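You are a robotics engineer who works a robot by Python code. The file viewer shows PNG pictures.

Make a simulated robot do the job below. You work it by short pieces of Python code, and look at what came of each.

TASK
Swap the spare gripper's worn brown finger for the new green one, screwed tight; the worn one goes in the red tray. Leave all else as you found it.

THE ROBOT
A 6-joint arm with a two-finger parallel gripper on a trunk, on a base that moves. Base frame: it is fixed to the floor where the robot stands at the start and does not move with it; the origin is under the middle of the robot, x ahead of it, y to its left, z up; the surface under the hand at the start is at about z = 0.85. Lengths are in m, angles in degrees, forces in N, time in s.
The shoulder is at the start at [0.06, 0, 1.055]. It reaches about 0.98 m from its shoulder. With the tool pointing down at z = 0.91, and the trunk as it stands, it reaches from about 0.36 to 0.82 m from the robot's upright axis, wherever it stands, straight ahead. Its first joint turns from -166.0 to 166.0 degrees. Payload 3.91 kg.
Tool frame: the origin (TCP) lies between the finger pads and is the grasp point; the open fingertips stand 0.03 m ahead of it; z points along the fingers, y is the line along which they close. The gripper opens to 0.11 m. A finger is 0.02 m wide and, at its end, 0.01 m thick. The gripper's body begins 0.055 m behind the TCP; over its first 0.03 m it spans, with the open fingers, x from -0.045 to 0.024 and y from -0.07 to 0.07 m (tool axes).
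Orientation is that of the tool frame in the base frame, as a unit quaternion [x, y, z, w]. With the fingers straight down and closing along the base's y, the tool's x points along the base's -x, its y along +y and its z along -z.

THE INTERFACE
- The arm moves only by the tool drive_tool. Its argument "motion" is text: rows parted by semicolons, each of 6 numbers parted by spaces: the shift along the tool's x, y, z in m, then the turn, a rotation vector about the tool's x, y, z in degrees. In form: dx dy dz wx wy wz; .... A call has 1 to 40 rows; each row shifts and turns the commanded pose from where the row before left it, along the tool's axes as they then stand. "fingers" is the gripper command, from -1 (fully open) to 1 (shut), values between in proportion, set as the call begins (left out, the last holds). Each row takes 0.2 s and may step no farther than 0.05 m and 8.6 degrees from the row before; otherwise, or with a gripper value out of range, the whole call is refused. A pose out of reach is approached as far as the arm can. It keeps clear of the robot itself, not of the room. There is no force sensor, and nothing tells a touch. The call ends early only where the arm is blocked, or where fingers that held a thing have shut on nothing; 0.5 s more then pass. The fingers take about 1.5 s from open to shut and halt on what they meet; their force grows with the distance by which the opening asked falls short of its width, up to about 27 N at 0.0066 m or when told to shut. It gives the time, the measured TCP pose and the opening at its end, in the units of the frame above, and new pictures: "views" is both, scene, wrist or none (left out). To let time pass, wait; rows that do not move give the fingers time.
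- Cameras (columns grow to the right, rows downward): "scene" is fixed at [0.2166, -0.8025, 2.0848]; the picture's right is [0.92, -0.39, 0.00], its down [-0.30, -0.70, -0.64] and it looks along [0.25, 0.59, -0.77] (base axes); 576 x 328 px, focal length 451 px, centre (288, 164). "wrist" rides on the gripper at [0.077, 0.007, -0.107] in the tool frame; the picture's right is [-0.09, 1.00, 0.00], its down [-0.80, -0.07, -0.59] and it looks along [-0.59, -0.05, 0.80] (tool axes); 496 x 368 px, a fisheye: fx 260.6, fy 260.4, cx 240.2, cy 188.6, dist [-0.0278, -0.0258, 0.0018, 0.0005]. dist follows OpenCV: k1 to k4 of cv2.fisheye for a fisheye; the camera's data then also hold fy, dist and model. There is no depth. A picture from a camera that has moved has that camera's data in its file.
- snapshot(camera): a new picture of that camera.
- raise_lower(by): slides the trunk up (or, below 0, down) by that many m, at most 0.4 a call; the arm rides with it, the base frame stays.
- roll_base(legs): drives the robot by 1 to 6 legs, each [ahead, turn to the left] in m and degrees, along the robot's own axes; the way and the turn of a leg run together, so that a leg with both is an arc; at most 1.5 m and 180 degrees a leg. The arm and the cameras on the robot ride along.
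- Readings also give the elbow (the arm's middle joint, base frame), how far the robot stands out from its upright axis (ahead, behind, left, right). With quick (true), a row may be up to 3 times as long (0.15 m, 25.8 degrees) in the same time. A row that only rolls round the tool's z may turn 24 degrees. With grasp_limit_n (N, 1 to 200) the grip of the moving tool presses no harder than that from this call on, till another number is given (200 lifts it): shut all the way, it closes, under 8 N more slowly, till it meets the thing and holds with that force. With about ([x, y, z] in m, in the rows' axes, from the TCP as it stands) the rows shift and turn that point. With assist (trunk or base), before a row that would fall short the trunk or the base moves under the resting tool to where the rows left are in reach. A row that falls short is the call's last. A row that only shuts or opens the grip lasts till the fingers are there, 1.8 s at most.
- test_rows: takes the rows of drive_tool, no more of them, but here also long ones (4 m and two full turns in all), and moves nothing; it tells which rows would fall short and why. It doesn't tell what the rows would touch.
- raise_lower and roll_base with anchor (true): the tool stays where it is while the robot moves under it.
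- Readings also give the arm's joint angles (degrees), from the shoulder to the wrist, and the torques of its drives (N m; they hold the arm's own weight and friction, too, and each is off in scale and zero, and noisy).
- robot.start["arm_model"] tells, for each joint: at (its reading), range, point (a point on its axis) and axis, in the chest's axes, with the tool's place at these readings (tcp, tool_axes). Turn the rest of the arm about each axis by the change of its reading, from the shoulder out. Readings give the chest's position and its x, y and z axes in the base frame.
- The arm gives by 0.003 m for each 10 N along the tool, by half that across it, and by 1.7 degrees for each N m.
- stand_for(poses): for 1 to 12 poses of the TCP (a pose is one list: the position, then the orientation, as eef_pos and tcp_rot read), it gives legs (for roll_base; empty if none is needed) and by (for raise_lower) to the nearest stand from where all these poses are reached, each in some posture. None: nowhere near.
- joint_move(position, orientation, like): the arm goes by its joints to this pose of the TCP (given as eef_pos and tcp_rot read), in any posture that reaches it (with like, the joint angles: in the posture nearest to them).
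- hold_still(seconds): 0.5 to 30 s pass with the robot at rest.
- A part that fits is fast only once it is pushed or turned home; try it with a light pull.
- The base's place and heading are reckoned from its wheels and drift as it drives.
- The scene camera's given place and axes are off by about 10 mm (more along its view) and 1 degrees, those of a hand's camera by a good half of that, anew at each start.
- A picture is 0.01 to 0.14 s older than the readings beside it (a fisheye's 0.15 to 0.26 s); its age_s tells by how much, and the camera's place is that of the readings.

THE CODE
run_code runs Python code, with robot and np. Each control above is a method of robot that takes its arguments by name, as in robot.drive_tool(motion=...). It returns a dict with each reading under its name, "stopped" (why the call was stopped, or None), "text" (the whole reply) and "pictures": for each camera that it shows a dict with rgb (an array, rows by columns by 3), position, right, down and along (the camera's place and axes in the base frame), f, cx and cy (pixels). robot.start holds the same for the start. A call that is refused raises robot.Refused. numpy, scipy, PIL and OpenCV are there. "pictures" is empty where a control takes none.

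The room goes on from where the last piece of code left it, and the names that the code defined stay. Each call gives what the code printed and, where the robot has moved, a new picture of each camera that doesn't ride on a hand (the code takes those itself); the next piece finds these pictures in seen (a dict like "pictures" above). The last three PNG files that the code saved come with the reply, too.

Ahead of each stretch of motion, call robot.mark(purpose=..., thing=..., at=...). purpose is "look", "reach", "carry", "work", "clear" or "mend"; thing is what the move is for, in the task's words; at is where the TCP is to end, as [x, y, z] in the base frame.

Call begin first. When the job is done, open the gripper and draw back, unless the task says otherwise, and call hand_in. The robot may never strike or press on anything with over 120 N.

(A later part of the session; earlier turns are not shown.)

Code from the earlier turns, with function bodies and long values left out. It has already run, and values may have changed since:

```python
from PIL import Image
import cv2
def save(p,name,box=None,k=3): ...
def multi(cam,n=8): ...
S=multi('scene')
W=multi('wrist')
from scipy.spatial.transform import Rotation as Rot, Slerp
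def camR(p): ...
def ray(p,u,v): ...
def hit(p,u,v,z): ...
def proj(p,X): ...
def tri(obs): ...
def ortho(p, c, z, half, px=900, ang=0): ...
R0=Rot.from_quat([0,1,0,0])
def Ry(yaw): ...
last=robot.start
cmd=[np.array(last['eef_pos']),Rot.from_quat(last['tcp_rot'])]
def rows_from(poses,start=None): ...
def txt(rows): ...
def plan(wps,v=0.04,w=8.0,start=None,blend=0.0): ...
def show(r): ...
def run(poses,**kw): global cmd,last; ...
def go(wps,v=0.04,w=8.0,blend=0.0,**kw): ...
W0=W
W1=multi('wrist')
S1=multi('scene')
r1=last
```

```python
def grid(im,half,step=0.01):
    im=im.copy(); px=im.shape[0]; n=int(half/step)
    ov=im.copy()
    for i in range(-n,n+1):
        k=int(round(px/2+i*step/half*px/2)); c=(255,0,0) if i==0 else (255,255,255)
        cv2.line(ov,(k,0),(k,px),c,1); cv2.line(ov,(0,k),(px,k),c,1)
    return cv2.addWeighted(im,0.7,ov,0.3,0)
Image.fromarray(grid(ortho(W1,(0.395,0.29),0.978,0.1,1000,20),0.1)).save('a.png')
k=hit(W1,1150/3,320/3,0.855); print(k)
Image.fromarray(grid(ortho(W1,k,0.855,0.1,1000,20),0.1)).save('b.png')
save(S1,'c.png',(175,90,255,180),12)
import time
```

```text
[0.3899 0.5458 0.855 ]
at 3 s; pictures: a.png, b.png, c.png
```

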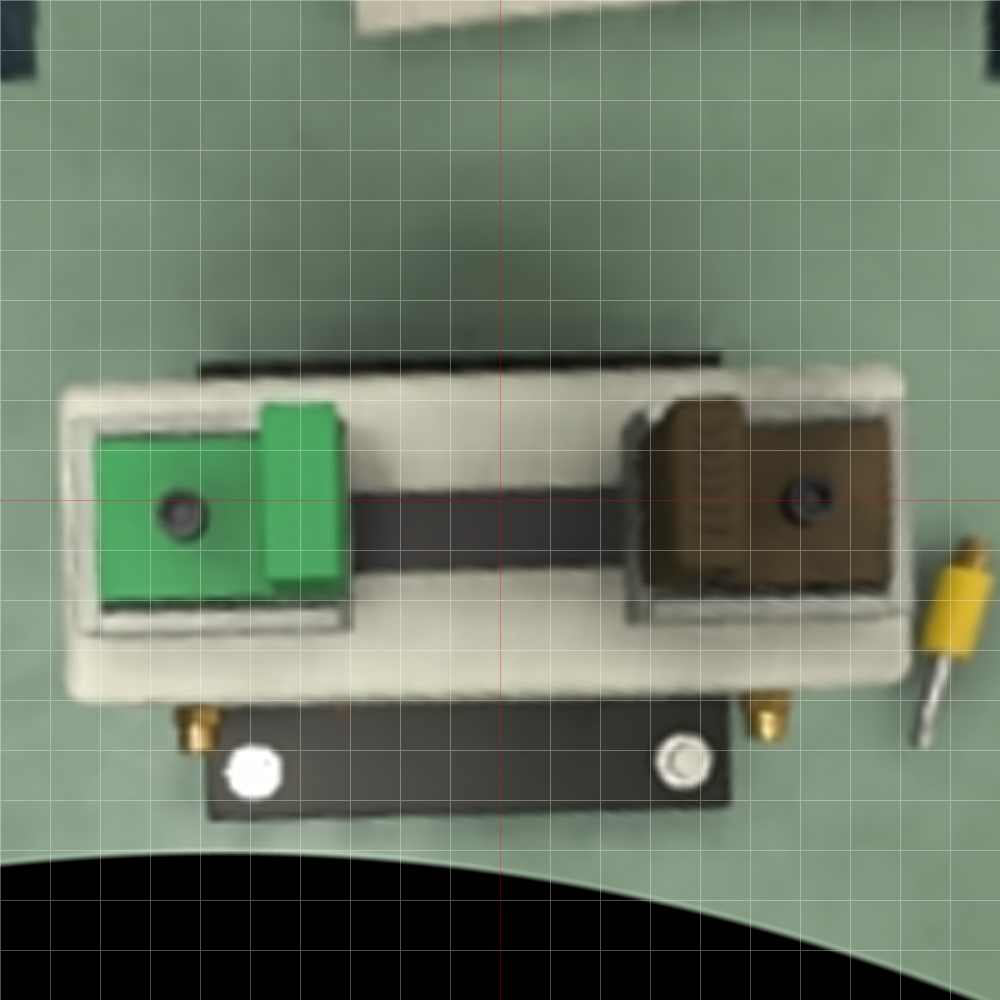

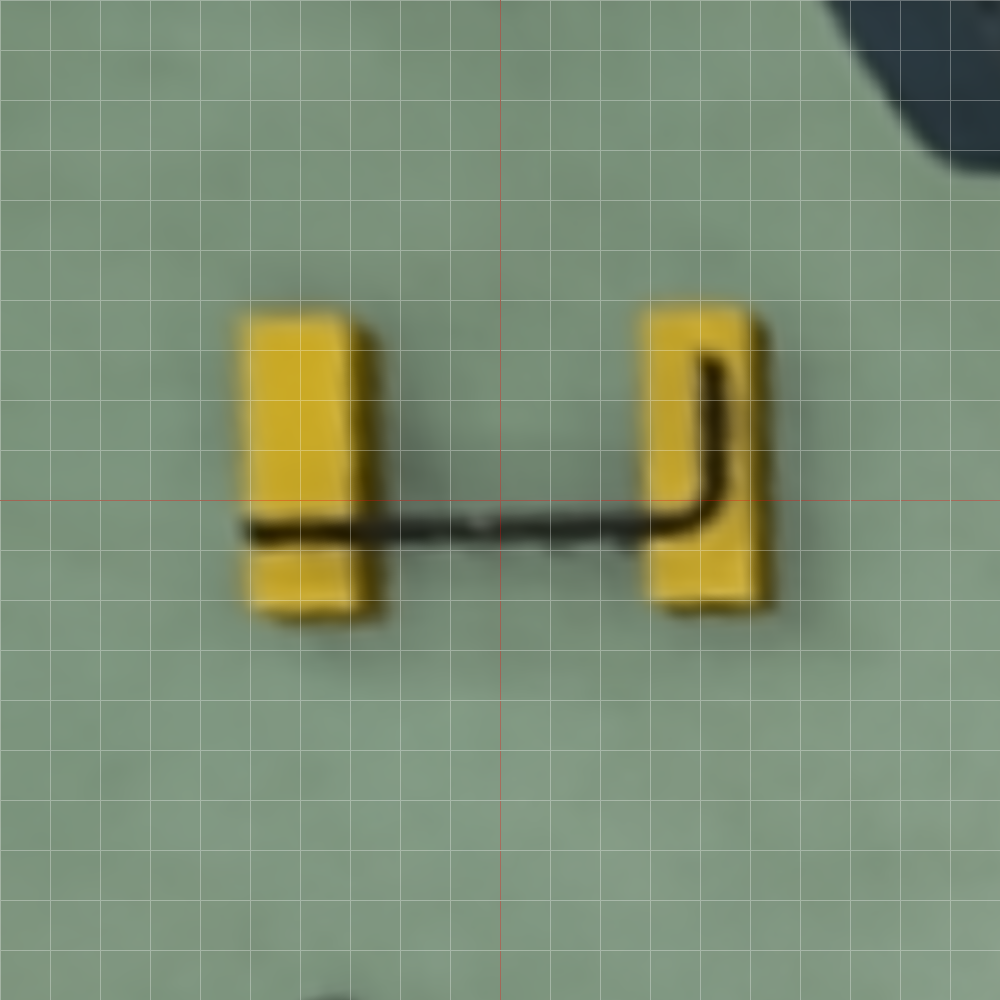

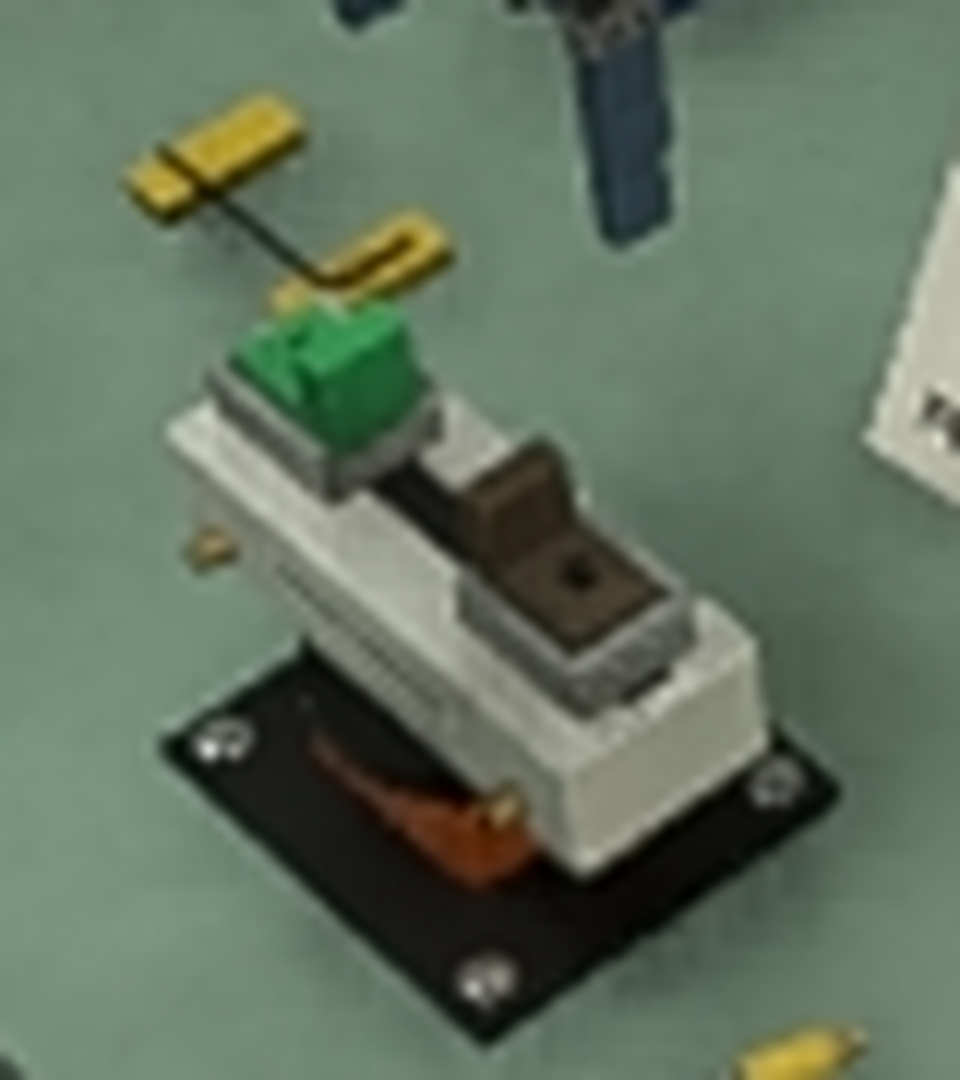

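```python
def tool_of(r): return np.array(r['eef_pos']),Rot.from_quat(r['tcp_rot'])
def multi(cam,n=8):
    rs=[robot.snapshot(camera=cam) for i in range(n)]
    ps=[r['pictures'][cam] for r in rs]
    p=dict(ps[-1]); p['rgb']=np.mean([q['rgb'].astype(float) for q in ps],0); p['tool']=tool_of(last); p['cmd']=tuple(cmd); return p
print(robot.snapshot(camera='wrist').keys()); print(robot.snapshot(camera='wrist')['text']); print(last['text'])
W0['tool']=tool_of(robot.start); W1['tool']=tool_of(r1)
for Wx in (W0,W1):
    p,R=Wx['tool']; print(R.inv().apply(Wx['position']-p)); print(R.inv().as_matrix()@camR(Wx))
p,R=W1['tool']
def overlay(P,pts,box,k,name,lines=()):
    im=Image.fromarray(np.asarray(P['rgb']).clip(0,255).astype(np.uint8)).crop(box); im=np.array(im.resize((im.width*k,im.height*k),Image.BICUBIC))
    f=lambda X: tuple(np.round((proj(P,X)-box[:2]+OFF)*k).astype(int).tolist())
    for X in pts: cv2.circle(im,f(X),3,(255,0,0),-1)
    for L in lines:
        for a,b in zip(L[:-1],L[1:]): cv2.line(im,f(a),f(b),(255,0,255),1,cv2.LINE_AA)
    Image.fromarray(im).save(name)
OFF=0.0
pts=[p+R.apply([x,y,0.03]) for x in(-.01,.01) for y in (-.0651,-.0551,.0551,.0651)]
G=dict(W1); G['rgb']=255*(W1['rgb']/255)**0.6
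overlay(G,pts,(80,140,180,250),9,'a.png'); overlay(G,pts,(300,125,400,235),9,'b.png')
```

```text
dict_keys(['stopped', 'text', 'taken', 'pictures'])
taken
clock: 2.8
eef_pos: [0.4213, 0.3093, 1.1208]
tcp_rot: [-0.172, 0.985, -0.001, 0.001]
gripper_width: 0.1102
joint angles: [-40.8, 12.0, 0.0, 101.4, -0.2, 66.5, 21.2]
joint torques: [0.89, -12.95, -0.7, -9.75, 0.17, -0.12, -0.07]
elbow: [0.151, 0.0819, 1.4392]
joints allow a turn about the tool's z of: [150.0, -190.0]
trunk travel left (down, up): [-0.48, 0.13]
robot x, y, heading: [-0.0018, -0.0003, -0.0]
stands out: [0.475, 0.26, 0.379, 0.263]
chest position: [-0.0005, -0.0006, 1.055]
chest axes: [[1.0, 0.0, 0.0], [0.0, 1.0, 0.0001], [0.0, -0.0001, 1.0]]
[ 0.0766  0.0075 -0.1067]
[[-0.0879 -0.8002 -0.5933]
 [ 0.9961 -0.0707 -0.0521]
 [-0.0003 -0.5956  0.8033]]
[ 0.0773  0.0078 -0.1068]
[[-0.0887 -0.8011 -0.5918]
 [ 0.9961 -0.0718 -0.052 ]
 [-0.0007 -0.594   0.8044]]
at 3 s; pictures: a.png, b.png
```

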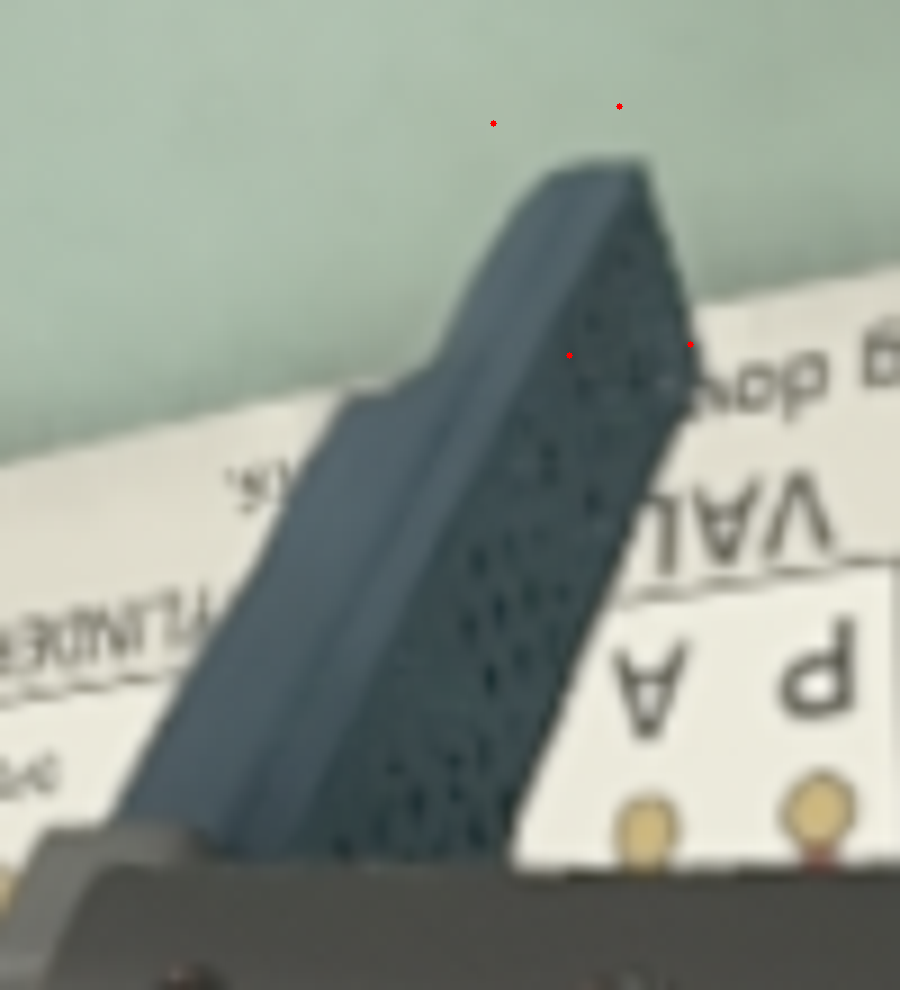

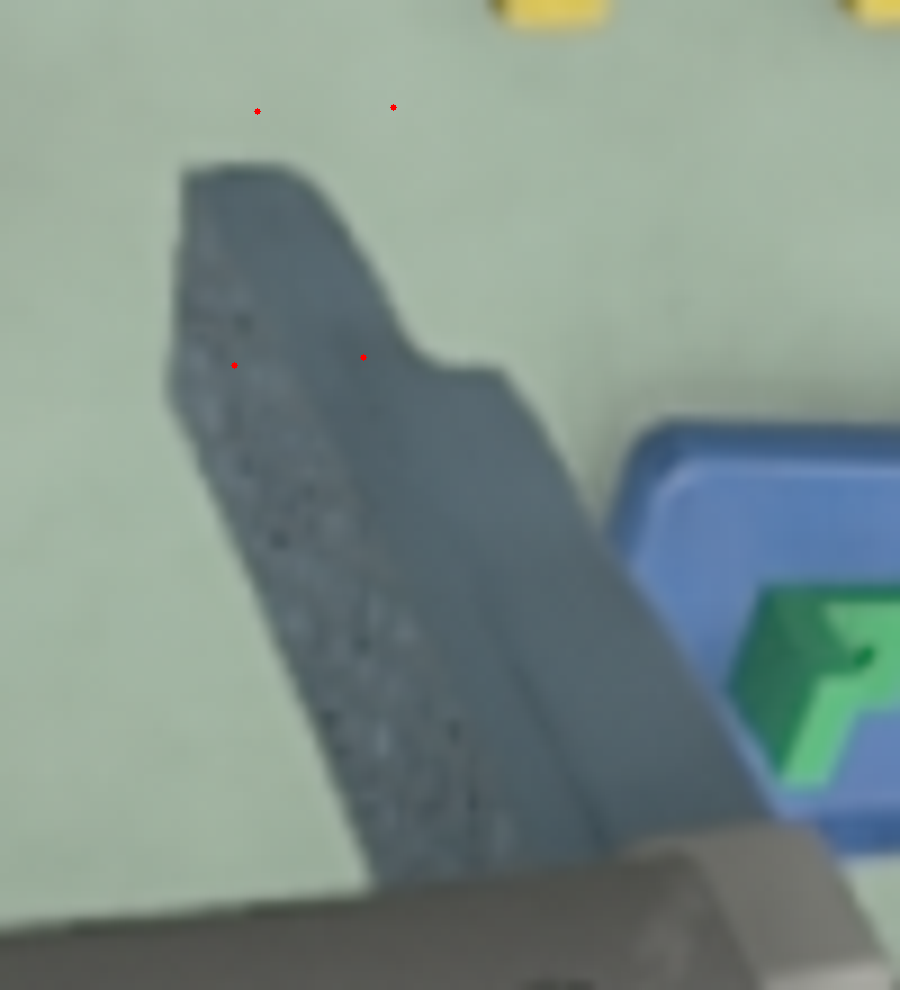

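```python
A=21.3
U=np.array([np.cos(np.radians(A)),np.sin(np.radians(A)),0]); V=np.array([-U[1],U[0],0]); Z=np.array([0,0,1.])
def Rpick(phi,yaw=A+90): return Rot.from_rotvec(-V*np.radians(phi))*Ry(yaw)
print(Rpick(30).as_matrix())
K=np.array([0.382,0.550,0.855])
robot.mark(purpose='reach',thing='hex key',at=[0.372,0.546,0.877])
go([((0.385,0.47,1.06),Rpick(5,72))],v=0.045,w=8.4)
W2=multi('wrist')
go([(K-Rpick(15).apply([0,0,0.11]),Rpick(15))],v=0.04,w=8.4,fingers=0.3)
W3=multi('wrist'); save(W2,'a.png',None,3); save(W3,'b.png',None,3)
```

```text
[[ 0.3633 -0.8069  0.4658]
 [-0.9317 -0.3146  0.1816]
 [-0.     -0.5    -0.866 ]]
t 4.8 pos [0.3853, 0.4708, 1.0601] ypr [72.27 -3.11 -4.11] w 0.1102 stop None 
  err mm [0.3 0.8 0.1] deg [-0.13 -0.21  0.15] q [-56.5, 26.2, 0.0, 90.7, -3.7, 59.1, -13.9] tq [1.07, -17.58, -0.72, -9.83, 0.08, -0.13, -0.06]
t 6.5 pos [0.357, 0.5403, 0.9617] ypr [111.48  -0.09 -15.24] w 0.0378 stop None 
  err mm [1.5 0.6 0.4] deg [ 0.17 -0.19  0.18] q [-64.6, 35.4, 0.0, 93.0, -15.8, 41.5, -35.9] tq [0.71, -19.85, -1.05, -8.98, 0.06, -0.32, -0.01]
at 7 s; pictures: scene, a.png, b.png
```

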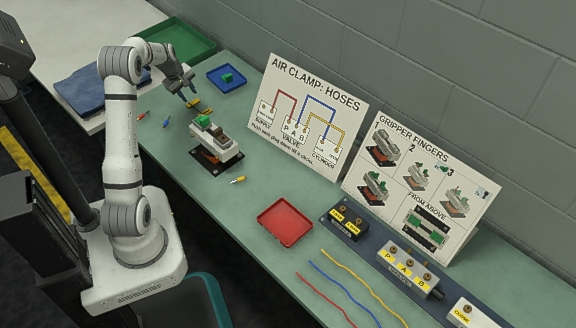

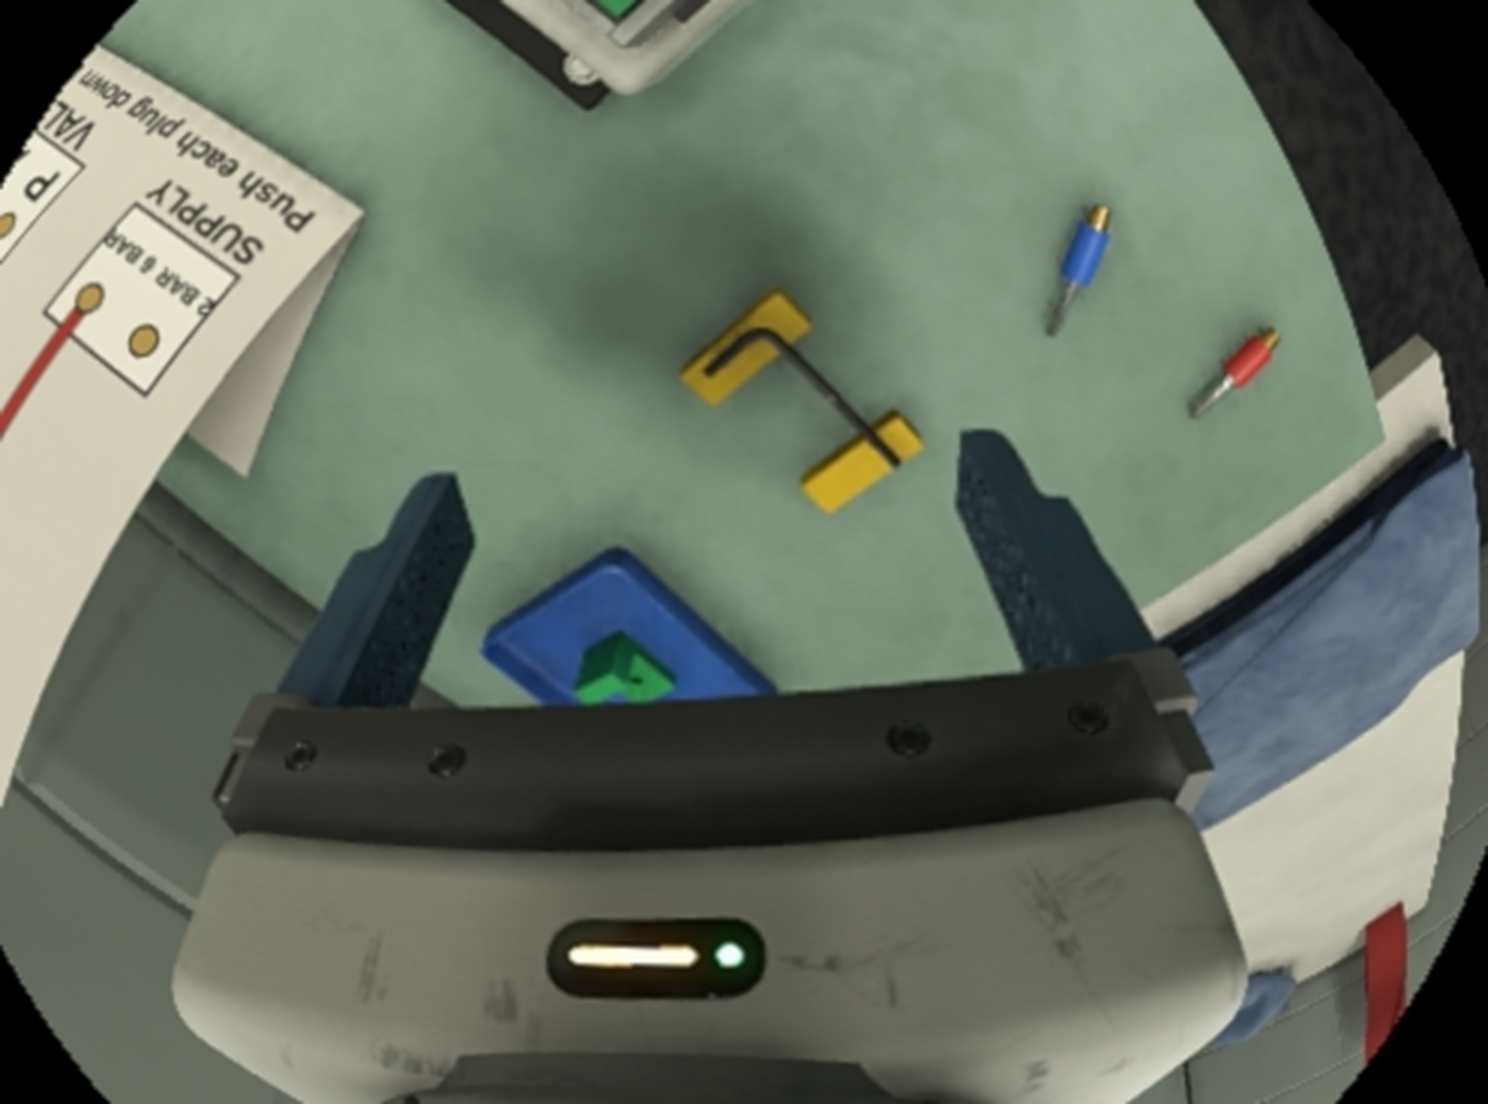

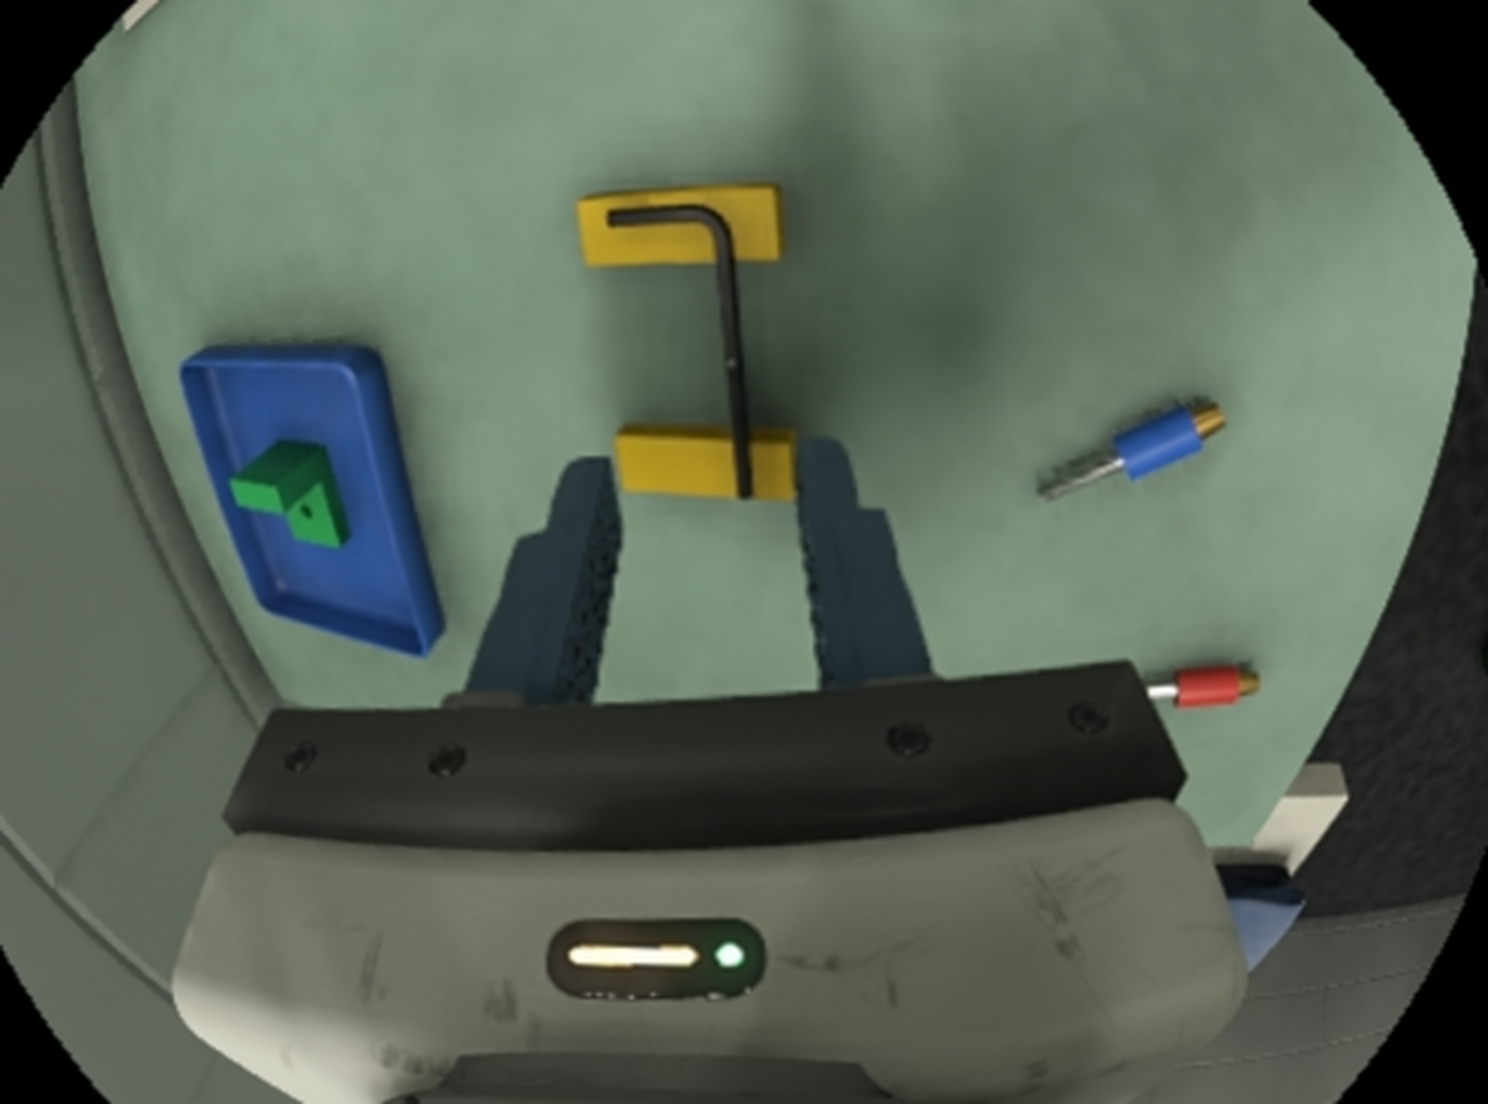

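```python
def gam(P,g=0.55):
    G=dict(P); G['rgb']=255*(np.asarray(P['rgb'])/255.)**g; return G
W3=multi('wrist',24)
save(gam(W3),'a.png',(185,55,275,175),10)
save(W2,'b.png',(220,90,315,178),12)
def blob(P,u,v,fn,r=18):
    a=np.asarray(P['rgb']); u0=max(0,int(u)-r); v0=max(0,int(v)-r); c=a[v0:int(v)+r,u0:int(u)+r].astype(np.float32)
    c=cv2.resize(c,None,fx=8,fy=8,interpolation=cv2.INTER_CUBIC); s=fn(c)
    s0=s[int((v-v0)*8),int((u-u0)*8)]; bg=np.median(s)
    m=(s>(s0+bg)/2).astype(np.uint8); n,l=cv2.connectedComponents(m); m=l==l[int((v-v0)*8),int((u-u0)*8)]
    yy,xx=np.nonzero(m); return (u0+(xx.mean()+.5)/8,v0+(yy.mean()+.5)/8)
fb=lambda c:(c[...,2]-c[...,0])/c.sum(-1); fr=lambda c:(c[...,0]-2*c[...,1]+c[...,2])/c.sum(-1); fy=lambda c:(c[...,1]-c[...,2])
print(blob(W1,1184/3,92/3,fb),blob(W2,1085/3,253/3,fb),blob(W3,1158/3,442/3,fb,25))
print(blob(W1,1305/3,58/3,fr),blob(W2,1250/3,362/3,fr),blob(W3,1207/3,687/3,fr))
print(blob(W1,732/3,661/3,fy,9),blob(W2,144/3,341/3,fy,9),blob(W0,1186/2.5,396/2.5,fy,6))
print(blob(W1,403/3,202/3,fy),blob(W0,350+284/8,372/8,fy))
save(gam(W3),'c.png',(160,135,320,240),8)
```

```text
(np.float64(395.29652117111084), np.float64(31.685171847782392)) (np.float64(361.45339046759887), np.float64(85.12641895955495)) (np.float64(385.8998229751329), np.float64(147.6500181206557))
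(np.float64(434.9231022129512), np.float64(18.275043079992745)) (np.float64(415.9720368325973), np.float64(120.53880218787636)) (np.float64(402.5581187630898), np.float64(228.81590335099173))
(np.float64(244.30146181384248), np.float64(220.31637828162292)) (np.float64(47.95597497480685), np.float64(113.71605223379241)) (np.float64(474.1922256097561), np.float64(158.31310975609756))
(np.float64(134.20894891420434), np.float64(67.41416725999763)) (np.float64(385.8083971121982), np.float64(47.018157251065176))
at 7 s; pictures: a.png, b.png, c.png
```

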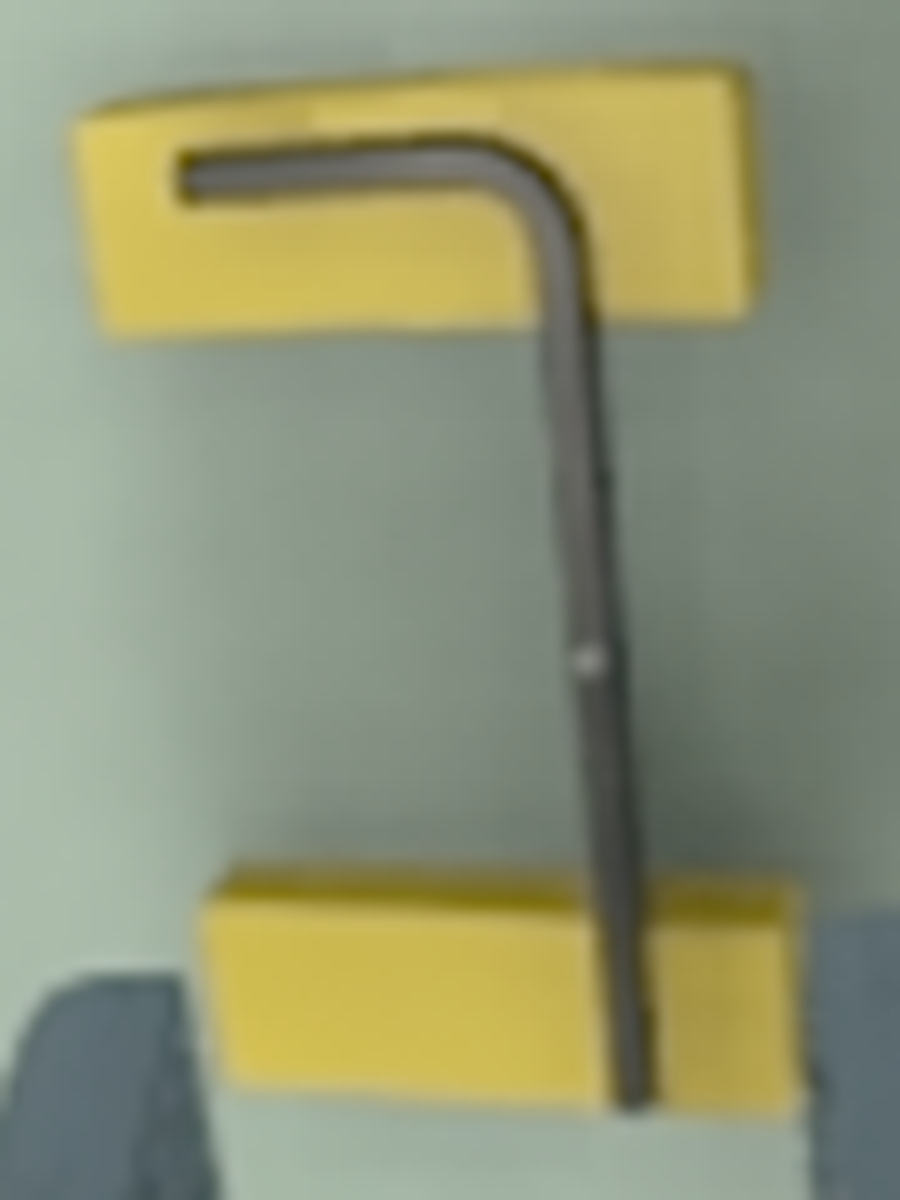

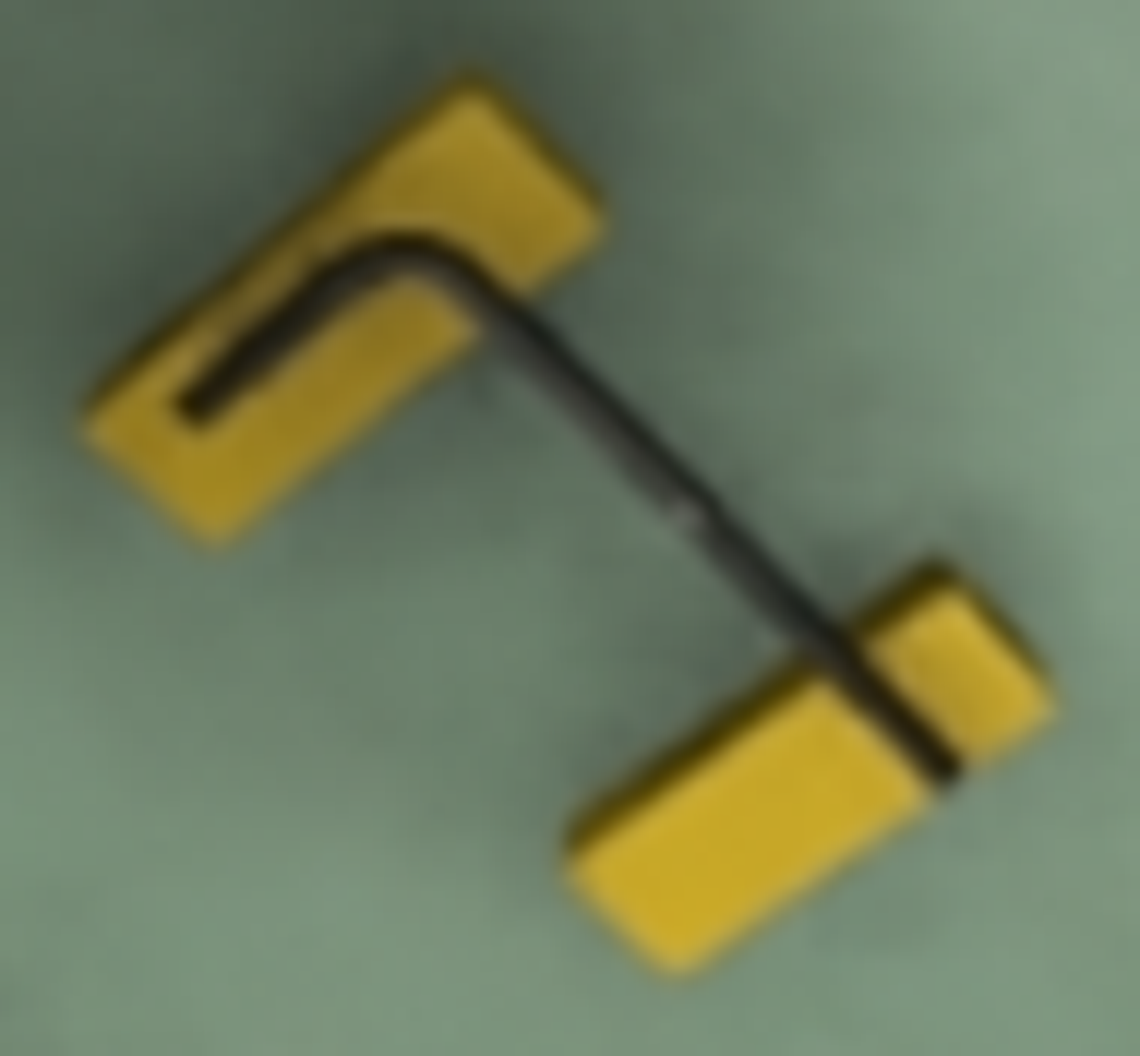

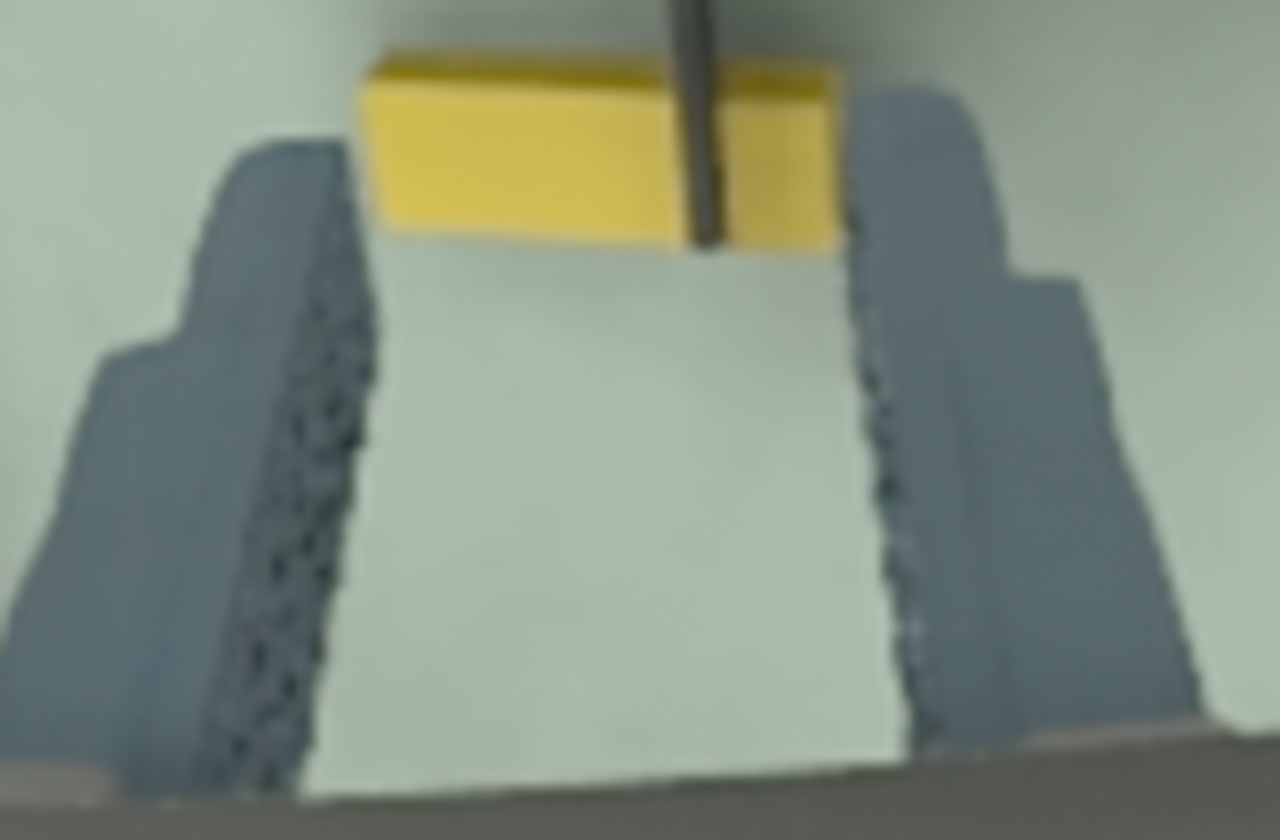

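```python
from scipy.optimize import least_squares
views={'0':W0,'1':W1,'2':W2,'3':W3}
def nominal():
    ts=[v['tool'][1].inv().apply(v['position']-v['tool'][0]) for v in views.values()]
    Rs=Rot.concatenate([v['tool'][1].inv()*Rot.from_matrix(camR(v)) for v in views.values()])
    return np.mean(ts,0),Rs.mean(),np.array(ts),(Rs*Rs.mean().inv()).as_rotvec(degrees=True)
tN,RN,a_,b_=nominal(); print(a_,b_)
c1=lambda x,y:(340+x/12,75+y/12); c2=lambda x,y:(220+x/12,90+y/12); c3=lambda x,y:(185+x/10,55+y/10)
feats={
'r1a':{'1':c1(218,230),'2':c2(472,92),'3':c3(732,72)},'r1b':{'1':c1(364,238),'2':c2(610,222),'3':c3(748,320)},
'r1c':{'1':c1(328,640),'2':c2(215,555),'3':c3(105,338)},'r1d':{'1':c1(192,638),'2':c2(80,432),'3':c3(76,122)},
'r2a':{'1':c1(700,255),'2':c2(948,588),'3':c3(785,925)},'r2b':{'1':c1(820,262),'2':c2(1060,708),'3':c3(795,1117)},
'r2c':{'1':c1(772,632),'2':c2(675,985),'3':c3(230,1085)},'r2d':{'1':c1(660,630),'2':c2(565,875),'3':c3(203,903)},
'r2d0':{'1':c1(638,605),'2':c2(565,835),'3':c3(232,862)},
'mark':{'1':c1(555,352),'2':c2(682,512),'3':c3(589,660)},
'ktip':{'1':c1(248,575),'2':c2(182,418),'3':c3(178,178)},'kend':{'1':c1(812,360),'2':c2(955,782),'3':c3(636,1112)},
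'blue':{'1':(395.3,31.69),'2':(361.45,85.13),'3':(385.9,147.65)},'red':{'1':(434.92,18.28),'2':(415.97,120.54),'3':(402.56,228.82)},
'c2bar':{'1':(244.3,220.32),'2':(47.96,113.72),'0':(474.19,158.31)},'yel':{'1':(134.21,67.41),'0':(385.81,47.02)},
'screw':{'0':(350+946/8,490/8),'1':(130+425/12,35+556/12)},'bolt':{'0':(350+507/8,137/8),'1':(546/3,81/3)},
'cardc':{'0':(1149/2.5,277/2.5),'1':(789/3,463/3),'2':(365/3,210/3)},
'cP':{'0':(1090/2.5,456/2.5),'1':(513/3,690/3)},'cA':{'0':(1055.5/2.5,477/2.5),'1':(456/3,696/3)},
'bolt5':{'0':(606/2.5,375/2.5),'1':(87/3,441/3)},
'ghole':{'1':(355+486/12,160+458/12),'2':(636/3,680/3),'3':(306.5/3,512/3)},
}
fing=[((1,-.0551),(80+646/9,140+158/9)),((-1,-.0551),(80+702/9,140+385/9)),((1,.0551),(300+183/9,125+168/9)),((-1,.0551),(300+167/9,125+392/9)),((1,-.0189),(160+345/8,135+138/8)),((-1,-.0189),(160+380/8,135+335/8)),((1,.0189),(160+845/8,135+92/8))]
def toolpose(v):
    R=Rot.from_matrix(camR(v))*RN.inv(); return np.array(v['position'])-R.apply(tN),R
def mkcam(v,p,R,he):
    c=dict(v); M=(R*Rot.from_rotvec(he[3:6])*RN).as_matrix(); c['position']=p+R.apply(tN+he[:3]); c['right'],c['down'],c['along']=M.T
    if len(he)>6: c['f']=W0['f']*(1+he[6]); c['fy']=W0['fy']*(1+he[6])
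    return c
def BA(usef=1.0,sp=0.0004,sr=0.08,sf=1e-4,verbose=True):
    names=list(feats); vs=list(views)
    X0=[tri([(views[k],*uv) for k,uv in feats[n].items()])[0] for n in names]
    tp={k:toolpose(views[k]) for k in vs}
    ob={k:([i for i,n in enumerate(names) if k in feats[n]],np.array([feats[n][k] for n in names if k in feats[n]])) for k in vs}
    def unpack(x):
        he=x[:7]; fg=x[7:9]; d=x[9:9+6*len(vs)].reshape(-1,6); X=x[9+6*len(vs):].reshape(-1,3)
        cams={k:mkcam(views[k],tp[k][0]+d[i,:3],Rot.from_rotvec(d[i,3:])*tp[k][1],he) for i,k in enumerate(vs)}
        return he,fg,d,X,cams
    def res(x,v=False):
        he,fg,d,X,cams=unpack(x); r=[]
        for k in vs:
            if len(ob[k][0])==0: continue
            e=proj(cams[k],X[ob[k][0]])-ob[k][1]; r.append(e.ravel()/0.3)
            if v: print(k,'rms',e.std().round(2),[(names[i],q.round(1)) for i,q in zip(ob[k][0],e) if np.abs(q).max()>0.7])
        c=mkcam(W0,np.zeros(3),Rot.identity(),he)
        e=proj(c,[[s*(0.01+fg[0]),y,0.03+fg[1]] for (s,y),uv in fing])-np.array([uv for _,uv in fing]); r.append(usef*e.ravel()/0.5)
        if v: print('fingers',e.round(1).tolist())
        r+= [he[:3]/0.006,he[3:6]/0.012,he[6:]/sf,fg/0.0006,d[:,:3].ravel()/sp,d[:,3:].ravel()/np.radians(sr)]
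        return np.concatenate(r)
    s=least_squares(res,np.r_[np.zeros(9+6*len(vs)),np.ravel(X0)],loss='soft_l1',f_scale=2,x_scale=1e-3)
    he,fg,d,X,cams=unpack(s.x); sd=np.sqrt(np.diag(np.linalg.inv(s.jac.T@s.jac)))
    if verbose:
        res(s.x,True); print('he mm',he[:3]*1e3,'+-',sd[:3]*1e3,'deg',np.degrees(he[3:6]),np.degrees(sd[3:6]),'f',he[6],'fg',fg*1e3,'cost',s.cost); print(np.c_[d[:,:3]*1e3,np.degrees(d[:,3:])].round(2))
    return he,dict(zip(names,X)),cams
he,P3,cams=BA(0.0); he,P3,cams=BA(1.0,sf=0.01); he,P3,cams=BA(1.0)
for n,X in P3.items(): print(n,X,round(X@U,4),round(X@V,4))
```

```text
[[ 0.0766  0.0075 -0.1067]
 [ 0.0773  0.0078 -0.1068]
 [ 0.0768  0.0051 -0.1063]
 [ 0.0779  0.0062 -0.1067]] [[ 0.0046 -0.1095  0.0083]
 [-0.0317 -0.0062  0.0572]
 [-0.0318  0.017   0.0269]
 [ 0.0589  0.0987 -0.0923]]
0 rms 0.12 []
1 rms 0.18 []
2 rms 0.21 []
3 rms 0.15 []
fingers [[-5.7, 5.7], [-3.6, 5.8], [3.3, 5.2], [2.6, 7.7], [-2.0, 5.3], [-1.0, 7.6], [-1.3, 5.9]]
he mm [7.355  5.5029 2.0108] +- [1.5064 1.0107 4.8232] deg [ 0.2757 -0.1901  0.2896] [0.0977 0.2018 0.1345] f -3.752839445124021e-06 fg [ 0. -0.] cost 22.918231210266544
[[ 0.03 -0.    0.09  0.02 -0.    0.01]
 [-0.04 -0.01 -0.23 -0.05  0.02  0.05]
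 [-0.06  0.05  0.15  0.06 -0.02 -0.03]
 [ 0.07 -0.04 -0.02 -0.02  0.01 -0.03]]
0 rms 0.12 []
1 rms 0.17 []
2 rms 0.22 []
3 rms 0.15 []
fingers [[-1.0, 0.1], [0.2, -1.4], [0.3, -0.1], [0.1, 0.6], [0.5, -0.3], [1.0, 0.3], [-1.7, 0.4]]
he mm [ 7.0879  5.4298 -5.7857] +- [0.5871 0.4532 1.0202] deg [ 0.3505 -0.0827  0.4008] [0.1174 0.1681 0.1205] f -0.003786924314101843 fg [-0.3838  0.2376] cost 36.90249493074364
[[ 0.03 -0.02  0.05  0.    0.    0.01]
 [-0.08 -0.14 -0.38 -0.09 -0.    0.07]
 [-0.4   0.14  0.18  0.07  0.02 -0.02]
 [ 0.47  0.02  0.12 -0.02  0.   -0.04]]
0 rms 0.12 []
1 rms 0.18 []
2 rms 0.22 []
3 rms 0.15 []
fingers [[-1.0, 0.1], [0.2, -1.4], [0.2, -0.0], [0.1, 0.6], [0.6, -0.3], [1.0, 0.3], [-1.6, 0.4]]
he mm [ 7.3379  5.0957 -6.4974] +- [0.5465 0.3521 0.8161] deg [ 0.2549 -0.008   0.328 ] [0.0834 0.1561 0.1029] f -3.4424535206858545e-06 fg [-0.3823  0.2324] cost 37.55849900160883
[[ 0.01 -0.    0.06  0.    0.    0.03]
 [-0.1  -0.14 -0.28 -0.09  0.01  0.07]
 [-0.31  0.13  0.11  0.08  0.01 -0.03]
 [ 0.42  0.02  0.1  -0.01  0.   -0.04]]
r1a [0.3822 0.4938 0.8563] 0.5355 0.3213
r1b [0.3742 0.5134 0.8583] 0.5351 0.3425
r1c [0.4297 0.5354 0.8574] 0.5949 0.3427
r1d [0.4383 0.5169 0.8538] 0.5961 0.3224
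r2a [0.3532 0.5683 0.8572] 0.5355 0.4011
r2b [0.3454 0.584  0.8633] 0.5339 0.4187
r2c [0.401  0.6116 0.8558] 0.5958 0.4241
r2d [0.409  0.5931 0.853 ] 0.5965 0.404
r2d0 [0.4072 0.588  0.852 ] 0.593 0.3999
mark [0.3772 0.546  0.8646] 0.5498 0.3716
ktip [0.4252 0.5171 0.8602] 0.584 0.3274
kend [0.3595 0.5884 0.8657] 0.5487 0.4176
blue [0.2519 0.516  0.8599] 0.4221 0.3893
red [0.1726 0.5898 0.8586] 0.3751 0.4868
c2bar [0.6028 0.3663 0.9437] 0.6947 0.1223
yel [0.4293 0.147  0.853 ] 0.4533 -0.019
screw [0.4073 0.2333 0.9857] 0.4642 0.0695
bolt [0.3568 0.2108 0.8555] 0.409 0.0668
cardc [0.5344 0.38   0.8496] 0.6359 0.1599
cP [0.6554 0.2559 0.9443] 0.7036 0.0004
cA [0.6722 0.2234 0.9438] 0.7074 -0.0361
bolt5 [ 0.618  -0.1137  0.8542] 0.5344 -0.3304
ghole [0.5439 0.6816 0.8637] 0.7543 0.4375
at 7 s; pictures: none, as the robot has not moved
```

```python
tp0=toolpose
toolpose=lambda v:v['tool']
_=BA(1.0,sp=0.001)
toolpose=tp0
_=BA(1.0,sp=0.001)
print([robot.snapshot(camera='wrist')['pictures']['wrist']['position'] for i in range(3)],W3['position'])
print(last['text'])
for k,v in views.items(): print(k,(toolpose(v)[0]-v['tool'][0])*1e3)
print(robot.test_rows(motion='0 0 0.01 0 0 0'))
```

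```text
0 rms 0.12 []
1 rms 0.18 []
2 rms 0.21 []
3 rms 0.15 []
fingers [[-1.0, 0.2], [0.2, -1.3], [0.2, -0.2], [0.1, 0.5], [0.6, -0.3], [1.0, 0.3], [-1.7, 0.4]]
he mm [ 7.2442  5.0285 -6.7554] +- [0.59   0.4181 0.8257] deg [0.1868 0.0356 0.3858] [0.1047 0.1865 0.1311] f -5.79056488226472e-06 fg [-0.3844  0.1076] cost 35.85683990771017
[[ 0.15 -0.04  0.1  -0.01 -0.    0.03]
 [-1.15  0.25 -0.21 -0.03  0.04  0.06]
 [ 0.25  0.12  0.21  0.07 -0.02 -0.08]
 [ 0.63 -0.33 -0.1  -0.02 -0.01  0.  ]]
0 rms 0.12 []
1 rms 0.18 []
2 rms 0.22 []
3 rms 0.15 []
fingers [[-1.0, 0.1], [0.1, -1.4], [0.2, -0.1], [0.1, 0.6], [0.6, -0.3], [1.0, 0.2], [-1.6, 0.4]]
he mm [ 7.5026  5.1406 -6.4781] +- [0.5846 0.4214 0.8263] deg [ 0.2614 -0.0858  0.3383] [0.1057 0.1828 0.1313] f -5.0023131546274935e-06 fg [-0.3839  0.1211] cost 35.88183412768831
[[-0.21 -0.02  0.14  0.    0.01  0.03]
 [-0.23 -0.21 -0.52 -0.05  0.01  0.07]
 [-0.31  0.12  0.21  0.06 -0.02 -0.04]
 [ 0.79  0.11  0.15 -0.01  0.01 -0.03]]
[array([0.3539, 0.4552, 1.0629]), array([0.3539, 0.4552, 1.0629]), array([0.3539, 0.4552, 1.0629])] [0.3539 0.4552 1.0629]
clock: 6.5
eef_pos: [0.357, 0.5403, 0.9617]
tcp_rot: [0.819, -0.558, 0.074, -0.11]
gripper_width: 0.0378
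joint angles: [-64.6, 35.4, 0.0, 93.0, -15.8, 41.5, -35.9]
joint torques: [0.71, -19.85, -1.05, -8.98, 0.06, -0.32, -0.01]
elbow: [0.1717, 0.2341, 1.3612]
joints allow a turn about the tool's z of: [200.0, -130.0]
trunk travel left (down, up): [-0.48, 0.13]
robot x, y, heading: [-0.0018, -0.0003, -0.0]
stands out: [0.403, 0.26, 0.582, 0.263]
chest position: [-0.0005, -0.0006, 1.055]
chest axes: [[1.0, 0.0, 0.0], [0.0, 1.0, 0.0001], [0.0, -0.0001, 1.0]]
0 [0.7346 0.8308 0.2559]
1 [-0.5094  1.0002  0.2083]
2 [ 1.5812 -0.1397 -0.2818]
3 [ 0.7316 -0.7085  0.0537]
{'stopped': None, 'text': 'every row is in reach', 'every row is in reach': '', 'pictures': {}}
at 7 s; pictures: scene
```

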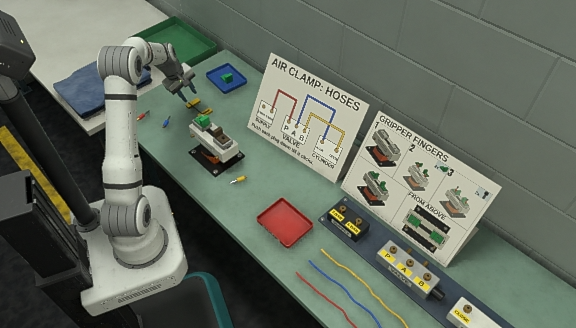

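```python
he,P3,cams=BA(1.0,verbose=False)
K=0.5497*U+0.3775*V+0.862*Z
def fw(w): return 1-2*w/0.11
Rg=Rpick(30)
pre=K-Rg.apply([0,0,0.025+0.035])
go([(pre,Rg)],v=0.03,w=7,fingers=fw(0.018))
W4=multi('wrist',16); views['4']=W4; save(W4,'a.png',None,3); save(gam(W4),'b.png',(170,60,300,230),7)
```

```text
t 7.7 pos [0.3471, 0.5414, 0.9131] ypr [111.3   -0.09 -30.13] w 0.0179 stop None 
  err mm [ 0.   0.9 -0.9] deg [ 0.13 -0.09 -0.  ] q [-69.1, 37.3, 0.0, 102.8, -51.4, 28.3, 1.5] tq [0.6, -19.74, -0.75, -8.51, -0.08, 0.09, -0.09]
at 8 s; pictures: scene, a.png, b.png
```

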